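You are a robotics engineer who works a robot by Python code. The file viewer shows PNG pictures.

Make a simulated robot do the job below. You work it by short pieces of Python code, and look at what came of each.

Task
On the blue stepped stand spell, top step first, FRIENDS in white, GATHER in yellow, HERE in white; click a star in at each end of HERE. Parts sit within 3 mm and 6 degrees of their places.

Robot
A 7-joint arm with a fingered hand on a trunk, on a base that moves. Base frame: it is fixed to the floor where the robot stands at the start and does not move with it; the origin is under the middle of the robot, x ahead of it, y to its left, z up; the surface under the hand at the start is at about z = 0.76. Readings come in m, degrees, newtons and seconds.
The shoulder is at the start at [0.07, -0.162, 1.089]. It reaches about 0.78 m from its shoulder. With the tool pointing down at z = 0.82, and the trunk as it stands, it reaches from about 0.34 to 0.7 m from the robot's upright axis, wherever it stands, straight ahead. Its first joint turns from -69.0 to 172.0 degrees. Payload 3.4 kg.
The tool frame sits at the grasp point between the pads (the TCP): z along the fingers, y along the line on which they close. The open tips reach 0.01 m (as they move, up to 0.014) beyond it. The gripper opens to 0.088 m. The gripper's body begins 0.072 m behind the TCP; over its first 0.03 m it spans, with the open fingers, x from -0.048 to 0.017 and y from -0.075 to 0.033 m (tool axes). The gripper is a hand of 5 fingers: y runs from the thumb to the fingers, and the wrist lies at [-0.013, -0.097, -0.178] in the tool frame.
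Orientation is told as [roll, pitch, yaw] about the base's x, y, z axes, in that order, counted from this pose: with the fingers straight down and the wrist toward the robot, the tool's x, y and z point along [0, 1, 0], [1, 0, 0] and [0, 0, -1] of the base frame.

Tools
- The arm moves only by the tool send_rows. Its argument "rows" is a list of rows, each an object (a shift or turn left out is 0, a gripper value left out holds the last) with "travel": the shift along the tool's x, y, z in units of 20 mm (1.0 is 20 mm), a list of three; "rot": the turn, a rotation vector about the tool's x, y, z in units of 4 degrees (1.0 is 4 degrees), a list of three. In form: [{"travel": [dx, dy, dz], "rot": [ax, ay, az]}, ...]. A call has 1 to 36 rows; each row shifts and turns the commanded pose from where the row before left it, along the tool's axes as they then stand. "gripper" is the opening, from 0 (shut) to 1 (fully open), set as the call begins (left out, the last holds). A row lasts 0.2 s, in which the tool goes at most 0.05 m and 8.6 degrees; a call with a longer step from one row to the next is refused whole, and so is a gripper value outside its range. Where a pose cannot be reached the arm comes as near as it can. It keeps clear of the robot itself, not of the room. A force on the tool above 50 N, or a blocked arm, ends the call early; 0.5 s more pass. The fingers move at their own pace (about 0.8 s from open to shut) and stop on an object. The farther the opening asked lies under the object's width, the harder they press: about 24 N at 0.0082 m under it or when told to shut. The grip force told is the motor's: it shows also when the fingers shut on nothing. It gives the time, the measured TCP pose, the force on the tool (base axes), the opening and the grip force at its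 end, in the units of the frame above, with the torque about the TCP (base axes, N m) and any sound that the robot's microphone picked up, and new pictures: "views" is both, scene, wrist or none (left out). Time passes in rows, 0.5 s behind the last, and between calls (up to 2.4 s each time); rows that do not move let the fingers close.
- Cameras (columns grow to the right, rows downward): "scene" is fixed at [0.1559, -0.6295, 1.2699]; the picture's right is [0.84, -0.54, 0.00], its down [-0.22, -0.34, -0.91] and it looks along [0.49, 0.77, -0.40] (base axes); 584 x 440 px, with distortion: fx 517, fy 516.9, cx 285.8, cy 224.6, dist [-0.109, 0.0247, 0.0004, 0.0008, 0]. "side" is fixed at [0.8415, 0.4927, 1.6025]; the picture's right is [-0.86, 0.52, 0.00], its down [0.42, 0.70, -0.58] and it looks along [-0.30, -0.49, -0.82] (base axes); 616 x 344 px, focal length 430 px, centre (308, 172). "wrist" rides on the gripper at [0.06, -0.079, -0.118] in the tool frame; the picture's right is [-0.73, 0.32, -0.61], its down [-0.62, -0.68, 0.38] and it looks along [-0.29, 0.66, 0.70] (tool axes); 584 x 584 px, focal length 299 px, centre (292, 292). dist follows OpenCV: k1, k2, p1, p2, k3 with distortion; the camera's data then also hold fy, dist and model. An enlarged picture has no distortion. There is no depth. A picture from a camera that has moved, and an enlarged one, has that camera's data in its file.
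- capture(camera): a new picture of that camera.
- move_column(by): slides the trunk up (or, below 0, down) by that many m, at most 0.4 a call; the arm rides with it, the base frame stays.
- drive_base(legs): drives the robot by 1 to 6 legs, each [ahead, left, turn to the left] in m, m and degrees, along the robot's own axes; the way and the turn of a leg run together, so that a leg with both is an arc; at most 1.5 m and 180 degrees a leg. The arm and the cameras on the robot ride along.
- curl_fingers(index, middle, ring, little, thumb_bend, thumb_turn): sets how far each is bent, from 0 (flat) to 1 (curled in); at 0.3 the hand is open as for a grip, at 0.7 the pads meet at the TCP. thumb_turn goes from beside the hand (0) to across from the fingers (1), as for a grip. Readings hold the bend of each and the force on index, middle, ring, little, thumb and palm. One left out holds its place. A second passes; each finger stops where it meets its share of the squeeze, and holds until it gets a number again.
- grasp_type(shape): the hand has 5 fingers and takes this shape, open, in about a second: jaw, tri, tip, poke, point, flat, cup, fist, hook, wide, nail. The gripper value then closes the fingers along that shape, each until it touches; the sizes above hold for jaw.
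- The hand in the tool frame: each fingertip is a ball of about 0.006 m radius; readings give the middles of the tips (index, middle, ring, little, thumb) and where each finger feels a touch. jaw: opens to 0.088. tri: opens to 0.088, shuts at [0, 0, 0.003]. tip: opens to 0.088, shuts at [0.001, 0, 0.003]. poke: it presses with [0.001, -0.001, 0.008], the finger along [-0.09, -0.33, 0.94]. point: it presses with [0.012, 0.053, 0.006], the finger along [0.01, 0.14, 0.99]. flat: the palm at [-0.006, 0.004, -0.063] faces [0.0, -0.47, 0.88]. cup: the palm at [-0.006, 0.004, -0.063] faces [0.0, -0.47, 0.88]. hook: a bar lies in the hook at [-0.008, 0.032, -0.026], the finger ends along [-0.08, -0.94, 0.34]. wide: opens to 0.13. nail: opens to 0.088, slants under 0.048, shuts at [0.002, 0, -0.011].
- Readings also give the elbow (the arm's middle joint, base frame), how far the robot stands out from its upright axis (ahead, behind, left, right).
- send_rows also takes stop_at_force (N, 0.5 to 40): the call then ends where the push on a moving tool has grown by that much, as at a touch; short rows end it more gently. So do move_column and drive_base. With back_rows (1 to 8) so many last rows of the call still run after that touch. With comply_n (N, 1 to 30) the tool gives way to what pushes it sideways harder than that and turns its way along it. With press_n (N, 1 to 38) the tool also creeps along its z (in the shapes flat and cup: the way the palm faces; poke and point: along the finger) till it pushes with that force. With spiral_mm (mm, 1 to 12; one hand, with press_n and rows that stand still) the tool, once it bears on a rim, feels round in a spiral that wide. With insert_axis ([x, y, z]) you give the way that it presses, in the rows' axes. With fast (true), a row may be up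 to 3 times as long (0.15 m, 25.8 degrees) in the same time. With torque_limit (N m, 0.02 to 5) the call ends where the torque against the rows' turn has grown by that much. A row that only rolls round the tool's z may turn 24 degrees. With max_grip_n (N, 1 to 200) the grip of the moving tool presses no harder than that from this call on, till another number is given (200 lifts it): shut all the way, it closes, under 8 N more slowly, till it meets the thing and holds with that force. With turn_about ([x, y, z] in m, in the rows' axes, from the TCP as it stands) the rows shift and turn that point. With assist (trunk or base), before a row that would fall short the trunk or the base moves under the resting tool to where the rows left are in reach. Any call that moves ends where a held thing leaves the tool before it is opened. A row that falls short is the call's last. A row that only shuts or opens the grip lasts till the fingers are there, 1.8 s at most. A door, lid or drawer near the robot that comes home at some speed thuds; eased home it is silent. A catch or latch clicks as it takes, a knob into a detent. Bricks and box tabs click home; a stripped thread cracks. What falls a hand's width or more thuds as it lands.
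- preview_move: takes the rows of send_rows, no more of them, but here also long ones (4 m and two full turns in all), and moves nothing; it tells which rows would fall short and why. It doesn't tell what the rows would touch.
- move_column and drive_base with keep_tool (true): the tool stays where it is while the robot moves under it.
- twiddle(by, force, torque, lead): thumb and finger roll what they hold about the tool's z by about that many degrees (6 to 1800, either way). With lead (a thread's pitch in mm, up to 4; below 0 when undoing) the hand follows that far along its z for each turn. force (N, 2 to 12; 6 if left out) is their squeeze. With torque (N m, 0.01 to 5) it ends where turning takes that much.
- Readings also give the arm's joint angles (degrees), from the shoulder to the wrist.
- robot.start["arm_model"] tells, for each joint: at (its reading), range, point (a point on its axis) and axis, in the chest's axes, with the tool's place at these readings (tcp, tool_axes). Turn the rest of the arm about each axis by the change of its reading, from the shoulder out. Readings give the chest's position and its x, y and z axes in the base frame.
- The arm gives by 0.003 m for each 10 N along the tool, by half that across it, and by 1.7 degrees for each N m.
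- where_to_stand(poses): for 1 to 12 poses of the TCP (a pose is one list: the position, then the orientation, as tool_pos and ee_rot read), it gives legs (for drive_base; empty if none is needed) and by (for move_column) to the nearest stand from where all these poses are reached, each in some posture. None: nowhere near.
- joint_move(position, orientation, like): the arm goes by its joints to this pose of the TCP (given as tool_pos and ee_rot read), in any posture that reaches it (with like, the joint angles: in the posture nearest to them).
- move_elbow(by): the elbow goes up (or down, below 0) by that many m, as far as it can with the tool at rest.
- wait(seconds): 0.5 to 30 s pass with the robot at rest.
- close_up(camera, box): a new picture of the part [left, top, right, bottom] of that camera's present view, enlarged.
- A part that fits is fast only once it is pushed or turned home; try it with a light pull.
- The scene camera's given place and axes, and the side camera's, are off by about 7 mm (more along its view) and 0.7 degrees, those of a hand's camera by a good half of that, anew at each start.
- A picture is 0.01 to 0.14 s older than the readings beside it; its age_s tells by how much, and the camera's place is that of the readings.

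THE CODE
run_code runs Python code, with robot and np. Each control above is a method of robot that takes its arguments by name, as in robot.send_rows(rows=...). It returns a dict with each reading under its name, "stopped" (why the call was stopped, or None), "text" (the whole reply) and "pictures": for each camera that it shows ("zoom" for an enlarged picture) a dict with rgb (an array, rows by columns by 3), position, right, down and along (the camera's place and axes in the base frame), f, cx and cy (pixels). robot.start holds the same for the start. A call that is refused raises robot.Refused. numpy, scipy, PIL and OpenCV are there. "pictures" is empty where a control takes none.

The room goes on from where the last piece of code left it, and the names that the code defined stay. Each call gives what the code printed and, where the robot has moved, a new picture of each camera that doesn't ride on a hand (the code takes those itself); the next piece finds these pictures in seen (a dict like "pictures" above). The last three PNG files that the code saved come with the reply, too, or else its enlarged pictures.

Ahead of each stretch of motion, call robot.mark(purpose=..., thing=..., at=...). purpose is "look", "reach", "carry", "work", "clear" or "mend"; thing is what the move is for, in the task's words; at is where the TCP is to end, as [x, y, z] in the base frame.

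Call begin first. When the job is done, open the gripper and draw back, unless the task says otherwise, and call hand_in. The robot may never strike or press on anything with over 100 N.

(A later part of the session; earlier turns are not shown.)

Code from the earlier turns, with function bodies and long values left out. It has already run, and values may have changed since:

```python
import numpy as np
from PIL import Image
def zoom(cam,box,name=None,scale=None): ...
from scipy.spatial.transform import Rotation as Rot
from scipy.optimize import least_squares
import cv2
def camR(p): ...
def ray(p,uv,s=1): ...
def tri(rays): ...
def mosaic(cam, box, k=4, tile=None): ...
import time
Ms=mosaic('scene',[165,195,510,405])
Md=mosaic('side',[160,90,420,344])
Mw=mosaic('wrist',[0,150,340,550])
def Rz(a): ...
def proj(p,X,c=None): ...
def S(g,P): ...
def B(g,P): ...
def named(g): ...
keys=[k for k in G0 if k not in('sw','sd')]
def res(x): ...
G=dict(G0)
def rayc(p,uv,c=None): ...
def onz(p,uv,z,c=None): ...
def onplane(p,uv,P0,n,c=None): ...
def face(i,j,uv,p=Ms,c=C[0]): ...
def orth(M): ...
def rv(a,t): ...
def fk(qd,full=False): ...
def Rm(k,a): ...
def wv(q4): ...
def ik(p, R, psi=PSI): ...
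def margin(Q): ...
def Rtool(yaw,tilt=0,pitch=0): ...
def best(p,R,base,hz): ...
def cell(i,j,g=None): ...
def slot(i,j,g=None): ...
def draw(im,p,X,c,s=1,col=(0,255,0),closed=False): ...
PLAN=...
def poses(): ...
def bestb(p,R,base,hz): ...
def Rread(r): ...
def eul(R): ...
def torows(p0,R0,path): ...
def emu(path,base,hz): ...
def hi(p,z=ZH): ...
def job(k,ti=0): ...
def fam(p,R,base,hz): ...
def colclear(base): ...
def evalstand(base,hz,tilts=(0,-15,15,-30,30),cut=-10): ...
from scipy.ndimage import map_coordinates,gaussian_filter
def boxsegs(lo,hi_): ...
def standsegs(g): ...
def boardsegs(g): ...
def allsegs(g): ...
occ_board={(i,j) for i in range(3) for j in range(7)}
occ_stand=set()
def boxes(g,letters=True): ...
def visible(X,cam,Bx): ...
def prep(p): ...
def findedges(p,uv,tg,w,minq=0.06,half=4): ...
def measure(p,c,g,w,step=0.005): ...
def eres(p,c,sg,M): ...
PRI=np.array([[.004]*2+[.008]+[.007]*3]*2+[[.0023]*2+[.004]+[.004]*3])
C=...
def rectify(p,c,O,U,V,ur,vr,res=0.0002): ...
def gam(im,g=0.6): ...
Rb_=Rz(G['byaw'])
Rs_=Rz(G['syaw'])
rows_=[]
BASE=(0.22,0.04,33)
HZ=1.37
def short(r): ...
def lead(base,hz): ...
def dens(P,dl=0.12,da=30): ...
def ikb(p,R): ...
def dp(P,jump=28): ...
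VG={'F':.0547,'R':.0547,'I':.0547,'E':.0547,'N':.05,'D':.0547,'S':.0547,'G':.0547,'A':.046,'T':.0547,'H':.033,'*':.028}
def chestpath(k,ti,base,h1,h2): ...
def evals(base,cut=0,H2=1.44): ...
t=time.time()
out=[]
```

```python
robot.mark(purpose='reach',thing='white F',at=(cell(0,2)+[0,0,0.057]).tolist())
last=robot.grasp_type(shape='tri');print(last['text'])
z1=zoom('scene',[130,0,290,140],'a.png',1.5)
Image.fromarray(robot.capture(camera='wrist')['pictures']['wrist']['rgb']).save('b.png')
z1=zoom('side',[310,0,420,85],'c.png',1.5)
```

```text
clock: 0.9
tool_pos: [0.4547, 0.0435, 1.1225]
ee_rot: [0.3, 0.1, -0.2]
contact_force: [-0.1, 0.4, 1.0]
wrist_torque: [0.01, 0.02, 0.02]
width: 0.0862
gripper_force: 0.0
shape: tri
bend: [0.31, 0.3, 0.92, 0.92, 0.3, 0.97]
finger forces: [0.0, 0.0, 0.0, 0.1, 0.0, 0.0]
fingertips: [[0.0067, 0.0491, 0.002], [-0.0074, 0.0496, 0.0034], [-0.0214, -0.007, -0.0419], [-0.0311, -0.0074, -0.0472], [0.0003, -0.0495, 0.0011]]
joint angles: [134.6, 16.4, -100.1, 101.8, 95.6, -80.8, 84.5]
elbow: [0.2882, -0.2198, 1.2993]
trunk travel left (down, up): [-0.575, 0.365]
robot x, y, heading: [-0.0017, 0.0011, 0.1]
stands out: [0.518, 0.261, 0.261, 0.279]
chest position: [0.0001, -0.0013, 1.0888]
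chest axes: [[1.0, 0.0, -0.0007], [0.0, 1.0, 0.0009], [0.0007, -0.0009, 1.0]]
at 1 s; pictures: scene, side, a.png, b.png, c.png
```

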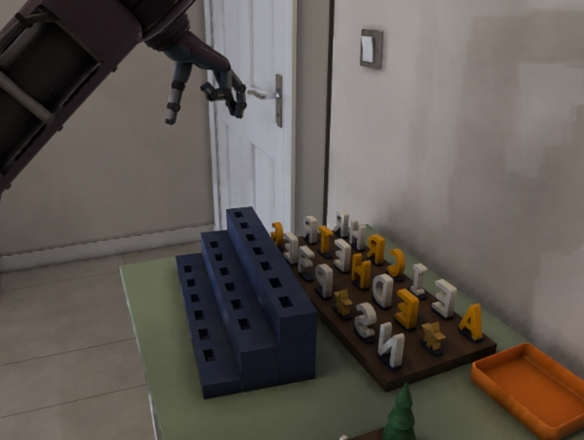

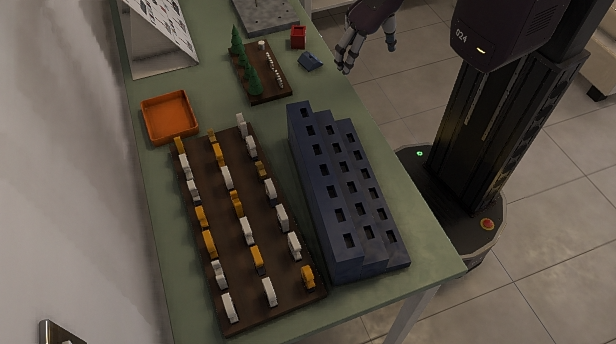

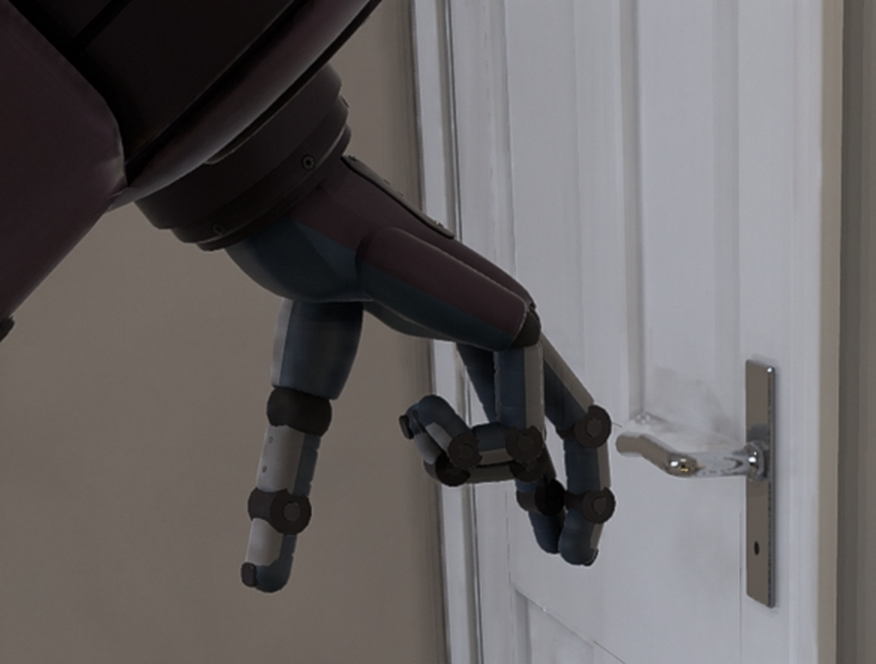

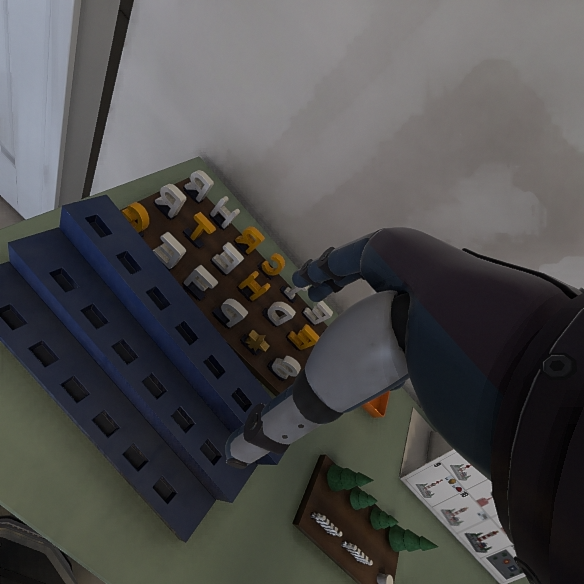

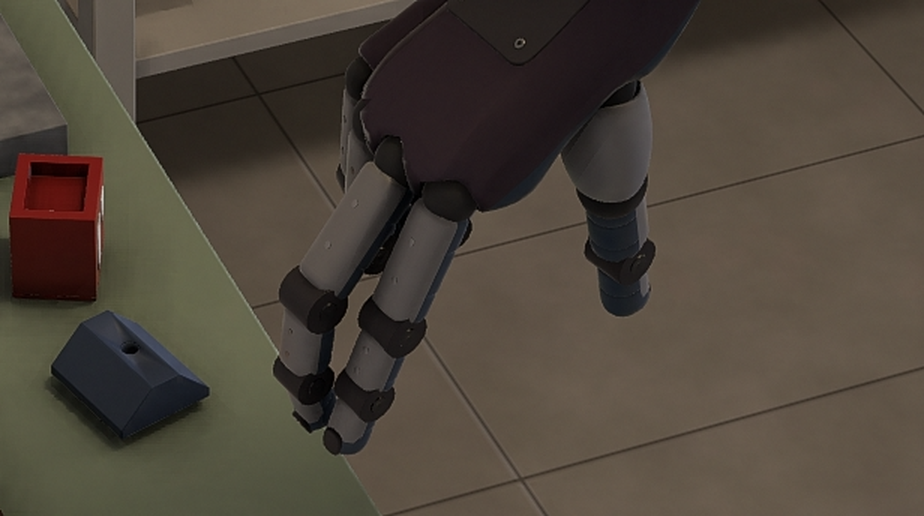

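```python
def evalk(base,ks,tilts,cut=0,H2s=(1.44,)):
    R_=[]
    for k in ks:
        bm=(-200,)
        for H2 in H2s:
          for ti in tilts:
            for h1 in (H2,1.38,1.3,1.22):
                if h1>H2: continue
                o=ikb(*chestpath(k,ti,base,h1,H2)[0])
                if o is None or o[1].max()<15: continue
                m=dp(dens(chestpath(k,ti,base,h1,H2),0.04,15))
                if m>bm[0]: bm=(m,ti,h1,H2)
                break
        if bm[0]<cut: return None
        R_.append((k,)+bm)
    return sorted(R_)
t=time.time()
for ks,tilts in [((2,0),(0,)),((8,9,10),(0,)),((13,18,17),(0,)),((8,2,0,9,10),(0,15)),((13,18,17),(0,15))]:
  out=[]
  for x in (0.0,0.06,0.12,0.18):
    for y in (-0.1,0,0.1,0.2):
      for hd in (0,15,30,45):
        if colclear((x,y,hd))<0.035 or np.hypot(x-0.396,y-0.29)<0.29: continue
        e=evalk((x,y,hd),ks,tilts,H2s=(1.44,1.36))
        if e: out.append((min(a[1] for a in e),x,y,hd,e))
  out.sort(key=lambda a:-a[0]);print(ks,tilts,time.time()-t)
  for o in out[:4]: print(np.round(o[:4],2),' '.join(f"{PLAN[a[0]][0]}:{a[1]:.0f}/{a[2]}/{a[3]}/{a[4]}" for a in o[4]))
```

```text
(2, 0) (0,) 3.1311655044555664
[13.86  0.06  0.2  45.  ] F:14/0/1.44/1.44 I:15/0/1.22/1.36
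[12.    0.06  0.   30.  ] F:17/0/1.38/1.44 I:12/0/1.22/1.44
[11.77  0.06 -0.1  45.  ] F:13/0/1.36/1.36 I:12/0/1.3/1.44
[11.03  0.06  0.1  45.  ] F:13/0/1.44/1.44 I:11/0/1.3/1.44
(8, 9, 10) (0,) 7.382994890213013
[4.86 0.12 0.1  0.  ] A:5/0/1.22/1.36 T:5/0/1.22/1.44 H:10/0/1.3/1.44
[ 4.58  0.06  0.   30.  ] A:7/0/1.22/1.44 T:5/0/1.22/1.44 H:6/0/1.3/1.44
[ 4.36  0.12  0.1  30.  ] A:4/0/1.3/1.44 T:5/0/1.38/1.44 H:11/0/1.38/1.44
[ 4.24  0.12  0.1  15.  ] A:4/0/1.3/1.44 T:5/0/1.3/1.44 H:10/0/1.38/1.44
(13, 18, 17) (0,) 9.064869165420532
[ 8.26  0.12  0.2  30.  ] H:9/0/1.3/1.44 *:8/0/1.44/1.44 *:15/0/1.3/1.44
[ 6.41  0.12  0.2  45.  ] H:10/0/1.3/1.44 *:7/0/1.44/1.44 *:6/0/1.3/1.44
[ 3.41  0.12  0.1  45.  ] H:4/0/1.3/1.44 *:3/0/1.44/1.44 *:8/0/1.38/1.44
[ 3.26  0.12  0.1  30.  ] H:5/0/1.22/1.44 *:3/0/1.44/1.44 *:9/0/1.38/1.44
(8, 2, 0, 9, 10) (0, 15) 23.478697538375854
[12.13  0.12  0.1  15.  ] F:14/15/1.44/1.44 I:17/15/1.3/1.44 A:12/15/1.22/1.44 T:12/15/1.3/1.44 H:17/15/1.38/1.44
[12.    0.12  0.1  30.  ] F:14/15/1.44/1.44 I:17/15/1.3/1.44 A:13/15/1.22/1.44 T:12/15/1.38/1.44 H:15/15/1.38/1.44
[ 9.83  0.06  0.   45.  ] F:17/15/1.44/1.44 I:15/15/1.3/1.44 A:10/15/1.22/1.44 T:10/15/1.3/1.44 H:15/15/1.38/1.44
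[ 9.71  0.12  0.1  45.  ] F:15/15/1.44/1.44 I:18/15/1.3/1.44 A:13/15/1.22/1.44 T:10/15/1.38/1.44 H:13/15/1.38/1.44
(13, 18, 17) (0, 15) 29.09031844139099
[16.19  0.12  0.2  15.  ] H:16/15/1.22/1.44 *:16/15/1.38/1.44 *:19/15/1.22/1.44
[13.47  0.12  0.2  30.  ] H:13/15/1.3/1.44 *:17/15/1.38/1.44 *:15/0/1.3/1.44
[10.91  0.12  0.1  30.  ] H:14/15/1.3/1.44 *:11/15/1.44/1.44 *:12/15/1.3/1.44
[ 8.02  0.12  0.1  45.  ] H:14/15/1.3/1.44 *:12/15/1.44/1.44 *:8/0/1.38/1.44
at 1 s; pictures: none, as the robot has not moved
```

```python
def emuc(P):
    cp=np.array(last['chest position']);hd=Rz(last['robot x, y, heading'][2])
    return short(robot.preview_move(rows=torows(np.array(last['tool_pos']),Rread(last),[(cp+hd@p,hd@R) for p,R in P])))
def leadc(base):
    Rb=Rz(base[2])
    return [(np.array([0.455,0.045,-0.32]),Rtool(0)),(Rb.T@(np.array([0.68,0.05,1.0])-[base[0],base[1],1.44]),Rb.T@Rtool(-8.6))]
def h1for(k,ti,base,H2=1.44):
    for h1 in (H2,1.38,1.33,1.28):
        o=ikb(*chestpath(k,ti,base,h1,H2)[0])
        if o is not None and o[1].max()>17: return h1
    return 1.28
t=time.time()
for base in [(0.2,0.05,30),(0.2,0.0,30),(0.16,0.1,30)]:
    print(base)
    for k in range(19):
        s_=f'{k} {PLAN[k][0]} '
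        for ti in ((0,15) if PLAN[k][3] else (15,28)):
            h1=h1for(k,ti,base);P=chestpath(k,ti,base,h1,1.44);P=leadc(base)+[P[1]]+P+P[-2:0:-1]
            tx=emuc(P);s_+=f' | {ti} {h1} '+('ok' if tx.startswith('every') else tx[18:].replace('(1 is at the shoulder)','')[:78])
        print(s_)
print(time.time()-t)
```

```text
(0.2, 0.05, 30)
0 F  | 15 1.44 row 6 (row 6: joint 6, 7 at its end ; short by 0.01 m and 1.0 degrees; another | 28 1.44 ok
1 R  | 0 1.28 ok | 15 1.33 ok
2 I  | 15 1.44 row 6, 7, 8, 9 (row 6: joint 3, 6, 7 at its end ; short by 0.064 m and 2.0 deg | 28 1.38 ok
3 E  | 0 1.44 ok | 15 1.38 ok
4 N  | 0 1.44 row 7, 8, 9, 10 (row 7: joint 3, 7 at its end ; short by 0.103 m and 82.0 degr | 15 1.44 ok
5 D  | 0 1.44 ok | 15 1.44 ok
6 S  | 0 1.44 row 7, 8, 9, 10 (row 7: joint 3, 7 at its end ; short by 0.067 m and 87.0 degr | 15 1.44 row 6 (row 6: joint 7 at its end ; short by 0.032 m and 41.0 degrees; another 
7 G  | 0 1.44 ok | 15 1.44 ok
8 A  | 15 1.38 ok | 28 1.33 row 3 (row 3: joint 7 at its end ; short by 0.044 m and 4.0 degrees; another p
9 T  | 15 1.44 row 6, 7, 8, 9 (row 6: joint 3, 6, 7 at its end ; short by 0.115 m and 4.0 deg | 28 1.44 ok
10 H  | 15 1.44 ok | 28 1.44 ok
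11 E  | 0 1.44 row 6 (row 6: joint 3 at its end ; short by 0.006 m and 4.0 degrees; another p | 15 1.44 row 6 (row 6: joint 7 at its end ; short by 0.066 m and 42.0 degrees; another 
12 R  | 0 1.38 row 7 (row 7: joint 3 at its end ; short by 0.18 m and 82.0 degrees; another p | 15 1.38 ok
13 H  | 15 1.33 row 6, 7, 8, 9 (row 6: joint 6, 7 at its end ; short by 0.145 m and 3.0 degree | 28 1.33 ok
14 E  | 0 1.44 ok | 15 1.44 ok
15 R  | 0 1.38 ok | 15 1.38 ok
16 E  | 0 1.44 ok | 15 1.44 ok
17 *  | 15 1.44 row 6, 8, 9 (row 6: the arm would meet the robot's body; short by 0.039 m and  | 28 1.44 ok
18 *  | 15 1.44 ok | 28 1.38 row 3 (row 3: joint 7 at its end ; short by 0.051 m and 6.0 degrees; another p
(0.2, 0.0, 30)
0 F  | 15 1.44 ok | 28 1.44 ok
1 R  | 0 1.28 ok | 15 1.28 ok
2 I  | 15 1.44 row 6, 7, 8, 9 (row 6: joint 6, 7 at its end ; short by 0.066 m and 2.0 degree | 28 1.38 ok
3 E  | 0 1.44 ok | 15 1.44 ok
4 N  | 0 1.44 ok | 15 1.44 row 6, 7, 8, 9, 10, 11 (row 6: joint 7 at its end ; short by 0.039 m and 30.0 
5 D  | 0 1.44 ok | 15 1.44 ok
6 S  | 0 1.44 ok | 15 1.44 row 6, 7, 8, 9, 10, 11 (row 6: joint 3, 7 at its end ; short by 0.017 m and 23
7 G  | 0 1.38 ok | 15 1.38 row 8 (row 8: joint 6 at its end ; short by 0.029 m and 0.0 degrees; another p
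8 A  | 15 1.38 row 6, 7, 8, 9 (row 6: joint 3, 6, 7 at its end ; short by 0.171 m and 3.0 deg | 28 1.38 ok
9 T  | 15 1.38 row 6, 7, 8, 9 (row 6: joint 6, 7 at its end ; short by 0.113 m and 4.0 degree | 28 1.44 ok
10 H  | 15 1.44 row 6, 7, 8, 9 (row 6: joint 3, 6, 7 at its end ; short by 0.127 m and 4.0 deg | 28 1.44 ok
11 E  | 0 1.44 row 7 (row 7: joint 3 at its end ; short by 0.115 m and 73.0 degrees; another  | 15 1.44 ok
12 R  | 0 1.38 row 7 (row 7: joint 3 at its end ; short by 0.154 m and 70.0 degrees; another  | 15 1.38 ok
13 H  | 15 1.33 row 6, 7, 8, 9 (row 6: joint 6, 7 at its end ; short by 0.135 m and 3.0 degree | 28 1.33 ok
14 E  | 0 1.44 row 7 (row 7: joint 3 at its end ; short by 0.044 m and 34.0 degrees; another  | 15 1.44 ok
15 R  | 0 1.33 ok | 15 1.38 ok
16 E  | 0 1.44 ok | 15 1.44 ok
17 *  | 15 1.44 row 6, 8 (row 6: the arm would meet the robot's body; short by 0.028 m and 1.0 | 28 1.44 ok
18 *  | 15 1.44 ok | 28 1.38 row 3 (row 3: joint 7 at its end ; short by 0.017 m and 2.0 degrees; another p
(0.16, 0.1, 30)
0 F  | 15 1.44 ok | 28 1.44 ok
1 R  | 0 1.28 ok | 15 1.33 ok
2 I  | 15 1.38 row 6, 8 (row 6: joint 3, 6, 7 at its end ; short by 0.013 m and 1.0 degrees;  | 28 1.33 ok
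3 E  | 0 1.38 ok | 15 1.33 ok
4 N  | 0 1.44 row 6, 7, 8, 9, 10, 11 (row 6: joint 3, 7 at its end ; short by 0.032 m and 26 | 15 1.44 row 3 (row 3: joint 7 at its end ; short by 0.019 m and 1.0 degrees; another p
5 D  | 0 1.44 ok | 15 1.44 ok
6 S  | 0 1.44 row 6, 7, 8, 9, 10, 11 (row 6: joint 7 at its end ; short by 0.017 m and 23.0  | 15 1.44 row 6 (row 6: joint 7 at its end ; short by 0.051 m and 65.0 degrees; another 
7 G  | 0 1.44 ok | 15 1.44 ok
8 A  | 15 1.33 row 6 (row 6: joint 6 at its end ; short by 0.088 m and 2.0 degrees; another p | 28 1.28 ok
9 T  | 15 1.44 row 6, 7, 8, 9 (row 6: joint 3, 6 at its end ; short by 0.078 m and 2.0 degree | 28 1.38 ok
10 H  | 15 1.44 ok | 28 1.38 ok
11 E  | 0 1.44 row 6, 11 (row 6: joint 3 at its end ; short by 0.039 m and 26.0 degrees; anot | 15 1.44 row 6 (row 6: joint 7 at its end ; short by 0.104 m and 65.0 degrees; another 
12 R  | 0 1.38 ok | 15 1.38 ok
13 H  | 15 1.33 row 6, 7, 8, 9 (row 6: joint 6, 7 at its end ; short by 0.111 m and 3.0 degree | 28 1.33 ok
14 E  | 0 1.44 row 7 (row 7: joint 3 at its end ; short by 0.075 m and 58.0 degrees; another  | 15 1.44 ok
15 R  | 0 1.38 row 7 (row 7: joint 3 at its end ; short by 0.136 m and 66.0 degrees; another  | 15 1.38 ok
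16 E  | 0 1.44 row 7 (row 7: joint 3 at its end ; short by 0.153 m and 81.0 degrees; another  | 15 1.44 ok
17 *  | 15 1.44 ok | 28 1.44 ok
18 *  | 15 1.38 row 3 (row 3: joint 7 at its end ; short by 0.018 m and 1.0 degrees; another p | 28 1.33 row 3, 8 (row 3: joint 7 at its end ; short by 0.072 m and 8.0 degrees; anothe
114.69944286346436
at 1 s; pictures: scene, side
```

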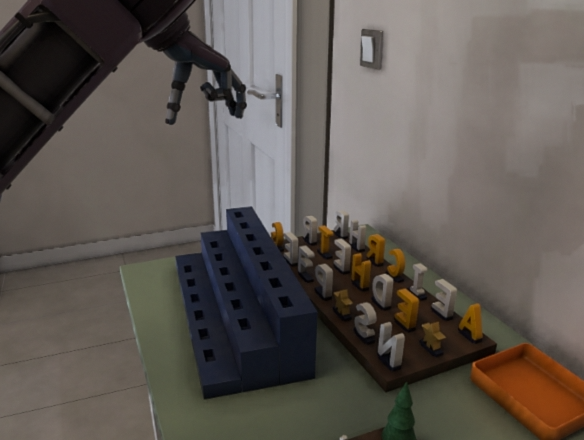

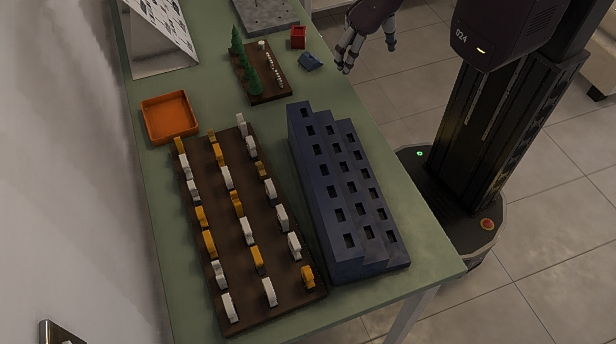

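```python
WP=[dict(p=Mw,r=robot.start,board=set(occ_board),stand=set())]
robot.mark(purpose='reach',thing='white F',at=[0.572,0.28,1.12])
last=robot.move_column(by=0.35,keep_tool=True);print(last['text'])
if last['stopped'] is None:
    last=robot.drive_base(legs=[[0.2,-0.03,30]]);print(last['text'])
Image.fromarray(robot.capture(camera='wrist')['pictures']['wrist']['rgb']).save('b.png')
```

```text
clock: 6.5
tool_pos: [0.4547, 0.0447, 1.121]
ee_rot: [0.2, 0.1, -0.1]
contact_force: [-0.2, 0.1, 0.0]
wrist_torque: [0.0, 0.0, -0.02]
width: 0.0862
gripper_force: 0.1
shape: tri
bend: [0.31, 0.3, 0.95, 0.96, 0.3, 0.97]
finger forces: [0.0, 0.1, 0.0, 0.1, 0.0, 0.0]
fingertips: [[0.0067, 0.0491, 0.002], [-0.0074, 0.0496, 0.0034], [-0.0214, -0.0061, -0.0463], [-0.0301, -0.0063, -0.0521], [0.0003, -0.0495, 0.0011]]
joint angles: [97.2, 6.6, -127.6, 110.8, 44.4, -68.7, 123.7]
elbow: [0.3794, -0.1729, 1.4603]
trunk travel left (down, up): [-0.925, 0.015]
robot x, y, heading: [-0.0017, 0.0011, 0.1]
stands out: [0.518, 0.261, 0.261, 0.261]
chest position: [0.0005, -0.0011, 1.4375]
chest axes: [[1.0, 0.0, -0.0009], [0.0, 1.0, 0.0007], [0.0009, -0.0007, 1.0]]
clock: 8.6
tool_pos: [0.568, 0.2918, 1.1233]
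ee_rot: [0.1, -0.1, 30.3]
contact_force: [-0.5, 1.0, -0.4]
wrist_torque: [0.0, -0.02, 0.01]
width: 0.0862
gripper_force: 0.2
shape: tri
bend: [0.31, 0.3, 0.95, 0.96, 0.3, 0.97]
finger forces: [0.0, 0.0, 0.0, 0.0, 0.1, 0.0]
fingertips: [[0.0067, 0.0491, 0.002], [-0.0074, 0.0496, 0.0034], [-0.0214, -0.0061, -0.0463], [-0.0301, -0.0063, -0.0521], [0.0003, -0.0495, 0.0011]]
joint angles: [97.4, 6.7, -127.5, 111.1, 44.5, -68.9, 123.8]
elbow: [0.6172, 0.0664, 1.4597]
trunk travel left (down, up): [-0.923, 0.017]
robot x, y, heading: [0.2007, 0.0271, 30.3]
stands out: [0.515, 0.261, 0.261, 0.261]
chest position: [0.2007, 0.0227, 1.4373]
chest axes: [[0.8628, 0.5056, 0.001], [-0.5056, 0.8628, 0.0007], [-0.0005, -0.0011, 1.0]]
at 9 s; pictures: scene, side, b.png
```

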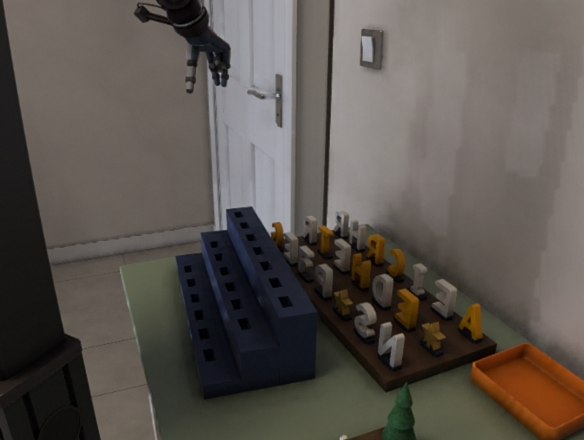

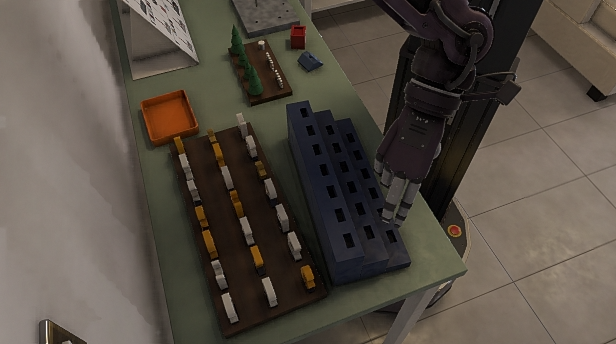

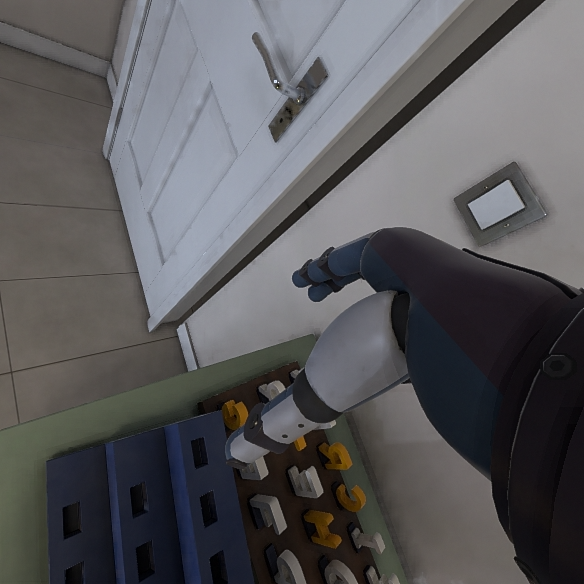

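```python
def wshot(box=(0,0,584,584),k=2):
    p=mosaic('wrist',list(box),k);return p
WP.append(dict(p=mosaic('wrist',[20,370,420,584],3),r=last,board=set(occ_board),stand=set()))
class St: pass
st=St();st.p=np.array(last['tool_pos']);st.R=Rread(last);LOG=[]
def smooth(W,dl=0.03,da=8.2,rad=0.03,ease=True):
    # W: list of (p,R) waypoints starting with the present pose; rounds corners, returns row poses
    P=[];Rs=[]
    for (p,R),(p2,R2) in zip(W[:-1],W[1:]):
        v=Rot.from_matrix(R.T@R2).as_rotvec();n=max(2,int(max(np.linalg.norm(p2-p)/dl,np.degrees(np.linalg.norm(v))/da)*20))
        for k in range(n): P.append(p+(p2-p)*k/n);Rs.append(R@Rot.from_rotvec(v*k/n).as_matrix())
    P.append(W[-1][0]);Rs.append(W[-1][1]);P=np.array(P);Rs=np.array(Rs)
    h=int(rad/dl*20)
    if h>0 and len(W)>2:
        P2=P.copy();R2=Rs.copy()
        for i in range(len(P)):
            m=min(h,i,len(P)-1-i);P2[i]=P[i-m:i+m+1].mean(0);R2[i]=orth(Rs[i-m:i+m+1].mean(0))
        P,Rs=P2,R2
    ds=np.maximum(np.linalg.norm(np.diff(P,axis=0),axis=1)/dl,np.degrees(Rot.from_matrix(np.swapaxes(Rs[:-1],1,2)@Rs[1:]).magnitude())/da)
    s=np.r_[0,np.cumsum(ds)];T=s[-1]
    if ease and T>1.5:
        n=int(np.ceil(T+1.0));w=np.ones(n);w[0]=0.6;w[-1]=0.4
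    else: n=max(1,int(np.ceil(T)));w=np.ones(n)
    out=[]
    for x in np.cumsum(w)/w.sum()*T:
        i=min(np.searchsorted(s,x-1e-12,side='left'),len(s)-1);i=max(i,1);f=min(1,(x-s[i-1])/max(s[i]-s[i-1],1e-12))
        out.append((P[i-1]+(P[i]-P[i-1])*f,orth(Rs[i-1]*(1-f)+Rs[i]*f)))
    out[-1]=W[-1];return out
def brief(r):
    ft=np.array(r['fingertips'])*1000
    extra=[l for l in r['text'].split('\n') if l.split(':')[0] not in robot.start and not l.startswith('fingertips')]
    print('t',r['clock'],'p',r['tool_pos'],r['ee_rot'],'F',r['contact_force'],'w',r['width'],'gf',r['gripper_force'],'q',[int(a) for a in r['joint angles']],'hz',r['chest position'][2],'STOP' if r['stopped'] else '',r['stopped'] or '',extra or '')
def tips(r): print('  tips',(np.array(r['fingertips'])[[0,1,4]]*1000).round(1).tolist(),r['finger forces'])
def sync(r,pred=None,gain=0.3):
    global last
    last=r;p=np.array(r['tool_pos']);R=Rread(r)
    if pred is None: st.p,st.R=p,R;return
    e=p-pred[0];a=Rot.from_matrix(R@pred[1].T).as_rotvec()
    print('  err mm',(e*1000).round(1),'deg',np.degrees(a).round(2));LOG.append((r['clock'],e,a))
    if r['stopped'] or np.linalg.norm(e)>0.004 or np.linalg.norm(a)>0.03: gain=1
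    st.p=pred[0]+gain*e;st.R=Rot.from_rotvec(gain*a).as_matrix()@pred[1]
def prev(W,**kw):
    P=smooth([(st.p,st.R)]+W,**kw);return len(P),short(robot.preview_move(rows=torows(st.p,st.R,P[:36])))
def prevl(W): return short(robot.preview_move(rows=torows(st.p,st.R,W)))
def go(W,dl=0.03,da=8.2,rad=0.03,ease=True,check=True,gain=0.3,hold=0,**kw):
    P=smooth([(st.p,st.R)]+W,dl,da,rad,ease);P+=[P[-1]]*hold;rows=torows(st.p,st.R,P)
    assert len(rows)<=36,len(rows)
    if check:
        tx=short(robot.preview_move(rows=rows))
        assert tx.startswith('every'),tx
    r=robot.send_rows(rows=rows,**kw);brief(r);sync(r,P[-1],gain);return r
UP=np.array([0,0,1.])
def gpose(O,yaw,ti,u,v):
    # tool pose so that the point midway between the tips (tool z=+3 mm) lies at letter point (u toward the tool's -x side, v up from the surface O)
    R=Rtool(yaw,ti);return O+Rz(yaw)@np.array([0,-u,v])-R@np.array([0,0,0.003]),R
for ti in(10,15,20):
    a=gpose(cell(0,2),G['byaw'],ti,-0.002,0.0545);b=gpose(slot(0,0),G['syaw'],ti,-0.002,0.0545)
    print(ti,prevl([(hi(a[0],0.96),a[1]),a,(hi(a[0],0.965),a[1]),(hi(b[0],0.965),b[1]),b,(hi(b[0],0.98),b[1])]))
```

```text
10 every row is in reach
15 every row is in reach
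20 would fall short: row 6 (row 6: joint 6, 7 at its end (1 is at the shoulder); short by 0.012 m and 0.0 degrees; another posture of the arm reaches the last pose; with assist the robot looks for a place from which the rows are in reach)
at 9 s; pictures: scene, side, 221_zoom.png, 222_zoom.png, 223_zoom.png
```

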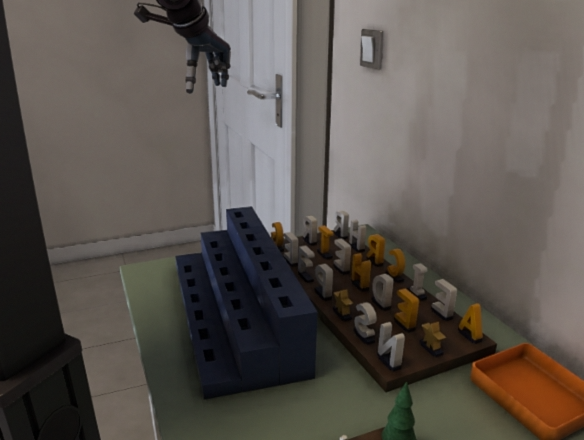

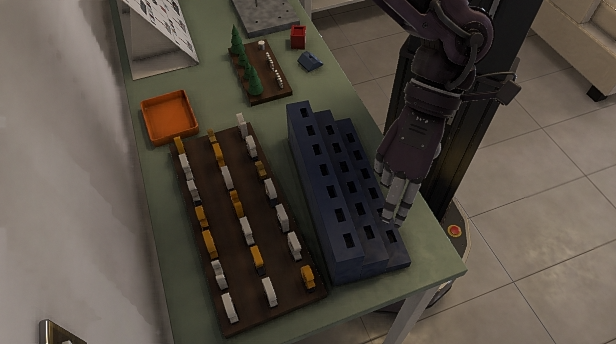

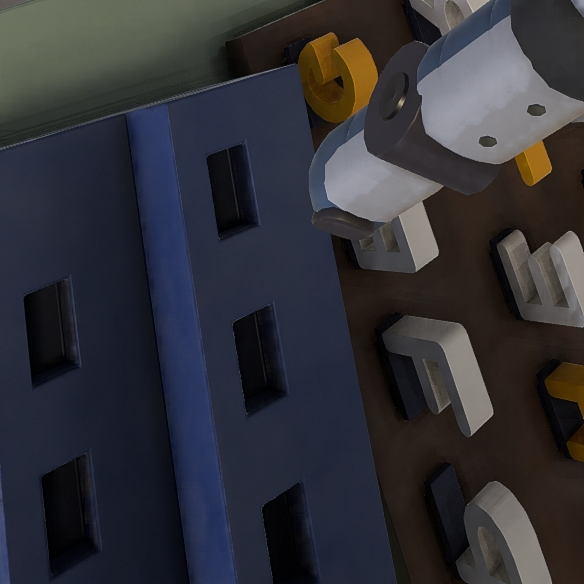

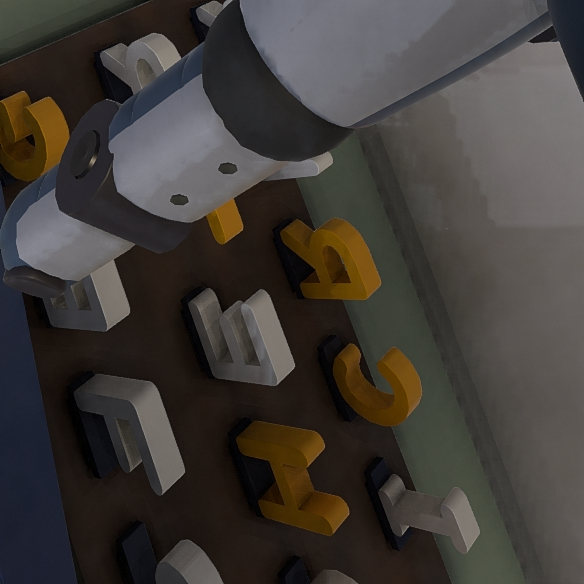

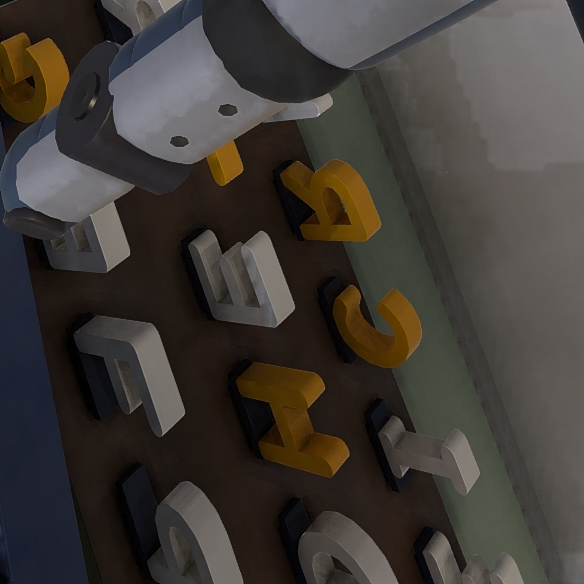

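```python
TI=12
a=gpose(cell(0,2),G['byaw'],TI,-0.002,0.0545)
robot.mark(purpose='reach',thing='white F',at=a[0].tolist())
r=go([(hi(a[0],0.95),a[1]),(a[0]+0.028*UP,a[1])],gripper=0.4,hold=1);tips(r)
p=wshot();WP.append(dict(p=p,r=last,board=set(occ_board),stand=set()))
Image.fromarray(gam(p['rgb'],0.7)).save('a.png')
```

```text
t 12.4 p [0.6618, 0.0808, 0.8632] [12.0, 0.0, -8.4] F [0.2, -0.3, -0.2] w 0.0351 gf 0.2 q [46, 33, -115, 80, 1, -58, 148] hz 1.4374   ["joints allow a turn about the tool's z of: [130.0, -70.0]"]
  err mm [-1.3  0.5 -2.1] deg [ 0.   -0.    0.15]
  tips [[8.1, 22.7, 3.4], [-7.9, 23.6, 3.0], [-0.1, -24.1, 2.2]] [0.1, 0.0, 0.1, 0.0, 0.0, 0.0]
at 12 s; pictures: scene, side, a.png
```

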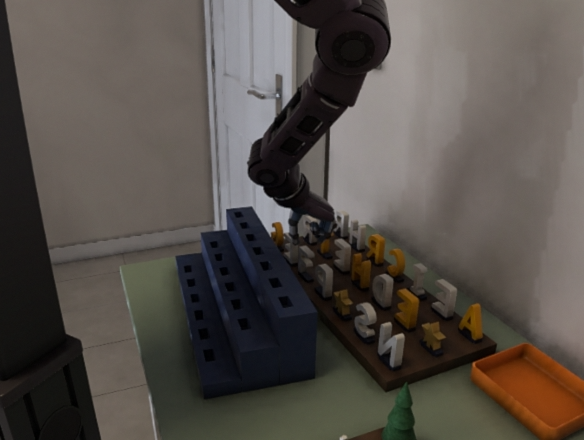

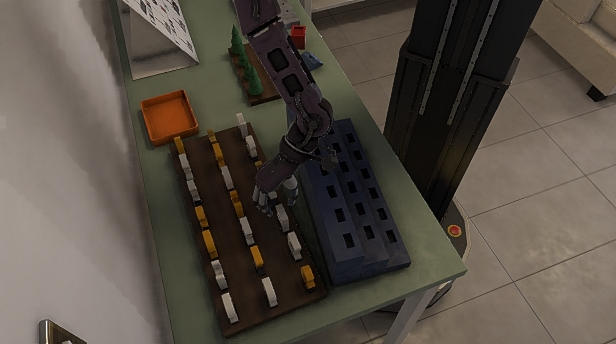

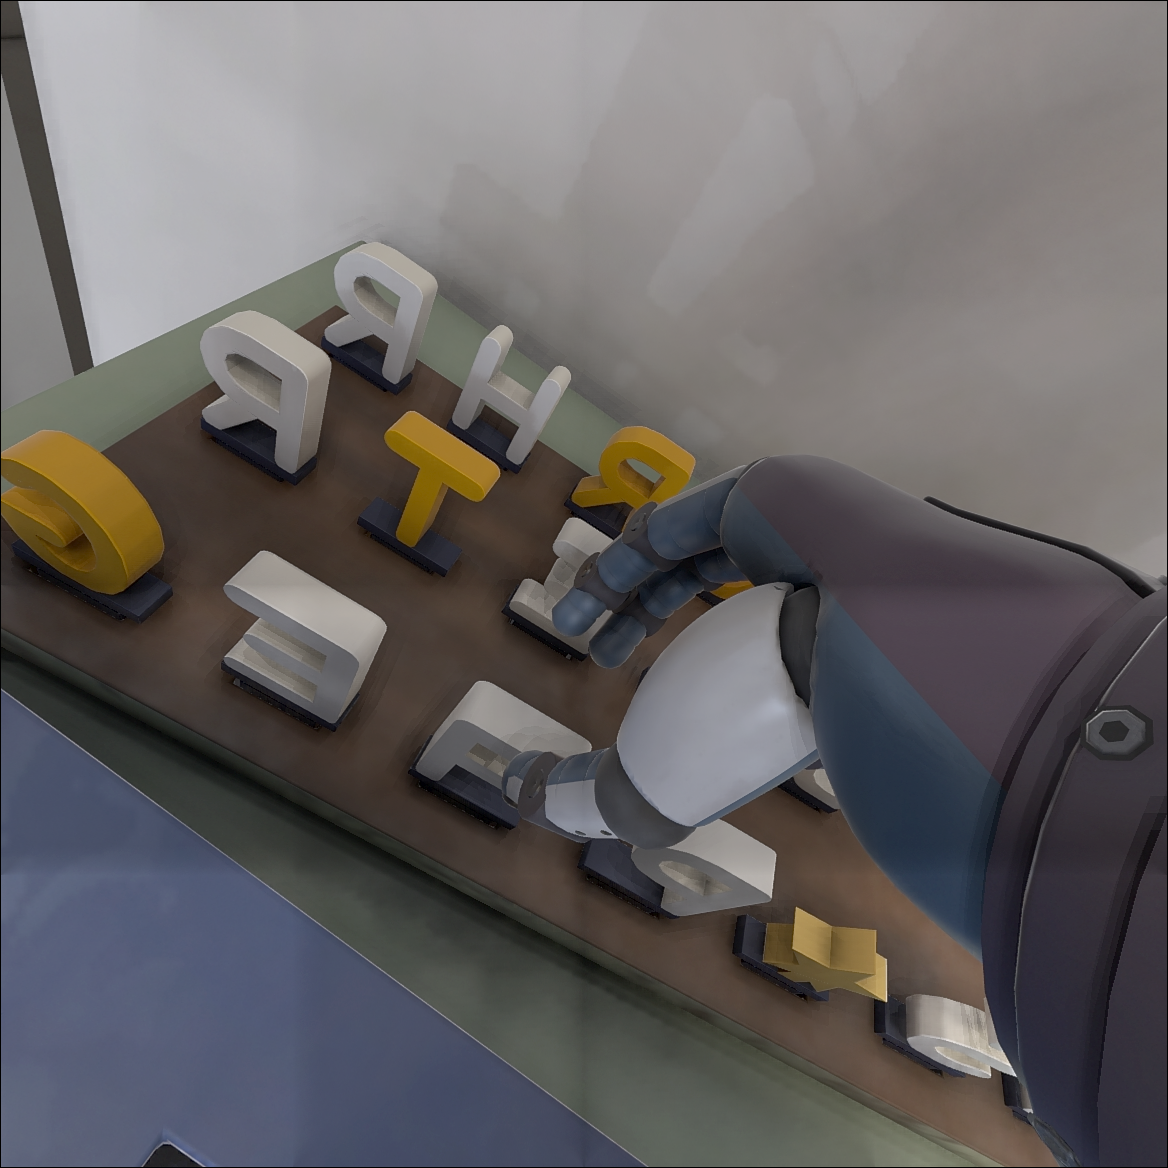

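```python
def arc(cu,cv,a,b,t0,t1,n=14):
    t=np.radians(np.linspace(t0,t1,n));return [(cu+a*np.cos(x),cv+b*np.sin(x)) for x in t]
l,rr,bo,to,mi=-15.5,15.5,10.5,54.5,32.8
STK={'F':[[(l,bo),(l,to),(rr,to)],[(l,mi),(9.3,mi)]],'E':[[(rr,bo),(l,bo),(l,to),(rr,to)],[(l,mi),(9.3,mi)]],
'H':[[(l,bo),(l,to)],[(rr,bo),(rr,to)],[(l,mi),(rr,mi)]],'T':[[(l,to),(rr,to)],[(0,bo),(0,to)]],
'I':[[(-7.8,to),(7.8,to)],[(-7.8,bo),(7.8,bo)],[(0,bo),(0,to)]],'N':[[(l,bo),(l,to),(rr,bo),(rr,to)]],
'A':[[(l,bo),(0,to),(rr,bo)],[(-11,21.5),(11,21.5)]],
'R':[[(l,bo),(l,to)]+arc(0,42.6,15.5,11.9,90,-90)+[(l,30.7)],[(-1,30.7),(rr,bo)]],
'P':[[(l,bo),(l,to)]+arc(0,42,15.5,12.5,90,-90)+[(l,29.5)]],
'D':[[(l,bo),(l,to)]+arc(-4,32.5,19.5,22,90,-90)+[(l,bo)]],
'C':[arc(1.5,32.5,17,22,48,312,24)],
'G':[arc(0,32.5,15.5,22,50,350,24)+[(3,29)]],
'S':[arc(0,43.5,14,11,25,250)+arc(0,21.5,15.5,11,70,-155)]}
RS=10;TH=0.0067
def glyph(n):
    m=np.zeros((70*RS,60*RS),np.uint8);f=lambda P:np.round((np.array(P)+[30,0])*RS*16).astype(np.int32)
    if n=='*':
        t=np.radians(90+36*np.arange(10));rd=np.where(np.arange(10)%2,8.8,21.5);cv2.fillPoly(m,[f(np.c_[rd*np.cos(t),26+rd*np.sin(t)])],1,8,4)
        cv2.fillPoly(m,[f([(-4,6),(4,6),(4,22),(-4,22)])],1,8,4)
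    else:
        for s_ in STK[n]: cv2.polylines(m,[f(s_)],False,1,9*RS,8,4)
    cs,_=cv2.findContours(m,cv2.RETR_LIST,cv2.CHAIN_APPROX_NONE);P=[];N=[]
    from scipy.ndimage import gaussian_filter1d
    mb=cv2.GaussianBlur(m.astype(np.float32),(0,0),4)
    for c in cs:
        c=gaussian_filter1d(c[:,0].astype(float),3,axis=0,mode='wrap');t=np.roll(c,-3,0)-np.roll(c,3,0);t/=np.linalg.norm(t,axis=1)[:,None];nn=np.c_[t[:,1],-t[:,0]]
        q=np.round(c+3*nn).astype(int);q2=np.round(c-3*nn).astype(int)
        if mb[q[:,1],q[:,0]].mean()>mb[q2[:,1],q2[:,0]].mean(): nn=-nn
        P.append(c[::12]/RS-[30,0]);N.append(nn[::12])
    return dict(mask=m,P=np.concatenate(P)/1000,N=np.concatenate(N))
GL={n:glyph(n) for n in list(STK)+['*']}
FOOT=dict(w=0.0203,t=0.0067,z0=0.001,z1=0.006);PEG=dict(w=0.0135,t=0.0067,z0=-0.014)
def inside(n,X):
    m=GL[n]['mask'];a=np.round((-X[...,1]*1000+30)*RS).astype(int);b=np.round(X[...,2]*1000*RS).astype(int)
    ok=(a>=0)&(a<m.shape[1])&(b>=0)&(b<m.shape[0])&(abs(X[...,0])<TH)
    r=ok&(m[b.clip(0,m.shape[0]-1),a.clip(0,m.shape[1]-1)]>0)
    return r|((abs(X[...,0])<FOOT['t']-2e-4)&(abs(X[...,1])<FOOT['w']-2e-4)&(X[...,2]>FOOT['z0']+2e-4)&(X[...,2]<FOOT['z1']-2e-4))
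def silh(n,cam,foot=False,bev=0.0003):
    # cam in the letter's frame (x back, y left, z up): silhouette points, tangents
    g=GL[n];P=np.c_[0*g['P'][:,0],-g['P'][:,0],g['P'][:,1]];N=np.c_[0*g['N'][:,0],-g['N'][:,0],g['N'][:,1]]
    X=[];T=[]
    for sgn in(-1,1):
        Q=P+[sgn*(TH-bev/2),0,0]-N*bev/2;d=cam-Q;k=((d[:,0]*sgn>0)!=((d*N).sum(1)>0))&(Q[:,2]>0.0068)
        X.append(Q[k]);T.append(np.cross(N[k],[1,0,0]))
    d=(cam-P);f=(d*N).sum(1)>0
    for i in np.nonzero((f!=np.roll(f,-1))&(np.linalg.norm(P-np.roll(P,-1,0),axis=1)<0.003))[0]:
        j=(i+1)%len(P);a,b=d[i]@N[i],d[j]@N[j];q=P[i]+(P[j]-P[i])*a/(a-b)
        X.append(q+np.outer(np.linspace(-0.005,0.005,8),[1,0,0]));T.append(np.tile([1.,0,0],(8,1)))
    if foot:
        lo=np.array([-FOOT['t'],-FOOT['w'],FOOT['z0']]);hh=np.array([FOOT['t'],FOOT['w'],FOOT['z1']]);c=(lo+hh)/2
        for a,b in boxsegs(lo,hh):
            k=np.argmax(abs(b-a));o=[i for i in range(3) if i!=k];fc=[np.sign(a[i]-c[i])*(cam[i]-a[i])>0 for i in o]
            if fc[0]!=fc[1]:
                m=int(abs(b-a).max()/0.0013);X.append(a+np.outer((np.arange(m)+0.5)/m,b-a));T.append(np.tile((b-a)/abs(b-a).max(),(m,1)))
    X=np.concatenate(X);T=np.concatenate(T);d=cam-X;d/=np.linalg.norm(d,axis=1)[:,None]
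    s=np.r_[np.arange(0.002,0.06,0.0007)];v=~inside(n,X[:,None]+s[None,:,None]*d[:,None]).any(1)
    v&=~inside(n,X[:,None]-s[None,:,None]*d[:,None]).any(1)|(X[:,2]>0.006)&False
    return X[v],T[v]
BOARD={(0,0):('G',1),(0,1):('E',1),(0,2):('F',0),(0,3):('P',1),(0,4):('*',0),(0,5):('S',1),(0,6):('N',1),(1,0):('R',1),(1,1):('T',0),(1,2):('E',1),(1,3):('H',0),(1,4):('D',1),(1,5):('E',1),(1,6):('*',0),
(2,0):('R',1),(2,1):('H',0),(2,2):('R',1),(2,3):('C',1),(2,4):('I',0),(2,5):('E',1),(2,6):('A',0)}
def bpose(c,g=None):
    g=g or G;return cell(*c,g),Rz(g['byaw']+180*BOARD[c][1])
def dots(im,uv,col=(255,0,0),r=1):
    for u in uv:
        if abs(u).max()<5000: cv2.circle(im,(int(round(u[0]*16)),int(round(u[1]*16))),r*16,col,-1,cv2.LINE_AA,4)
def overlay(p,c):
    im=gam(p['rgb'],0.7).copy()
    for k in occ_board:
        O,R=bpose(k);X,T=silh(BOARD[k][0],(p['position']-O)@R,True);dots(im,proj(p,O+X@R.T,c))
    for a,b in allsegs(G):
        X=a+np.outer(np.linspace(0,1,60),b-a);X=X[(X-p['position'])@p['along']>0.03];X=X[visible(X,p['position'],boxes(G))]
        if len(X): dots(im,proj(p,X,c),(0,255,0))
    return im
Image.fromarray(overlay(WP[2]['p'],C[2])).save('a.png');Image.fromarray(overlay(Ms,C[0])[:,400:]).save('b.png')
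```

```text
at 12 s; pictures: a.png, b.png
```

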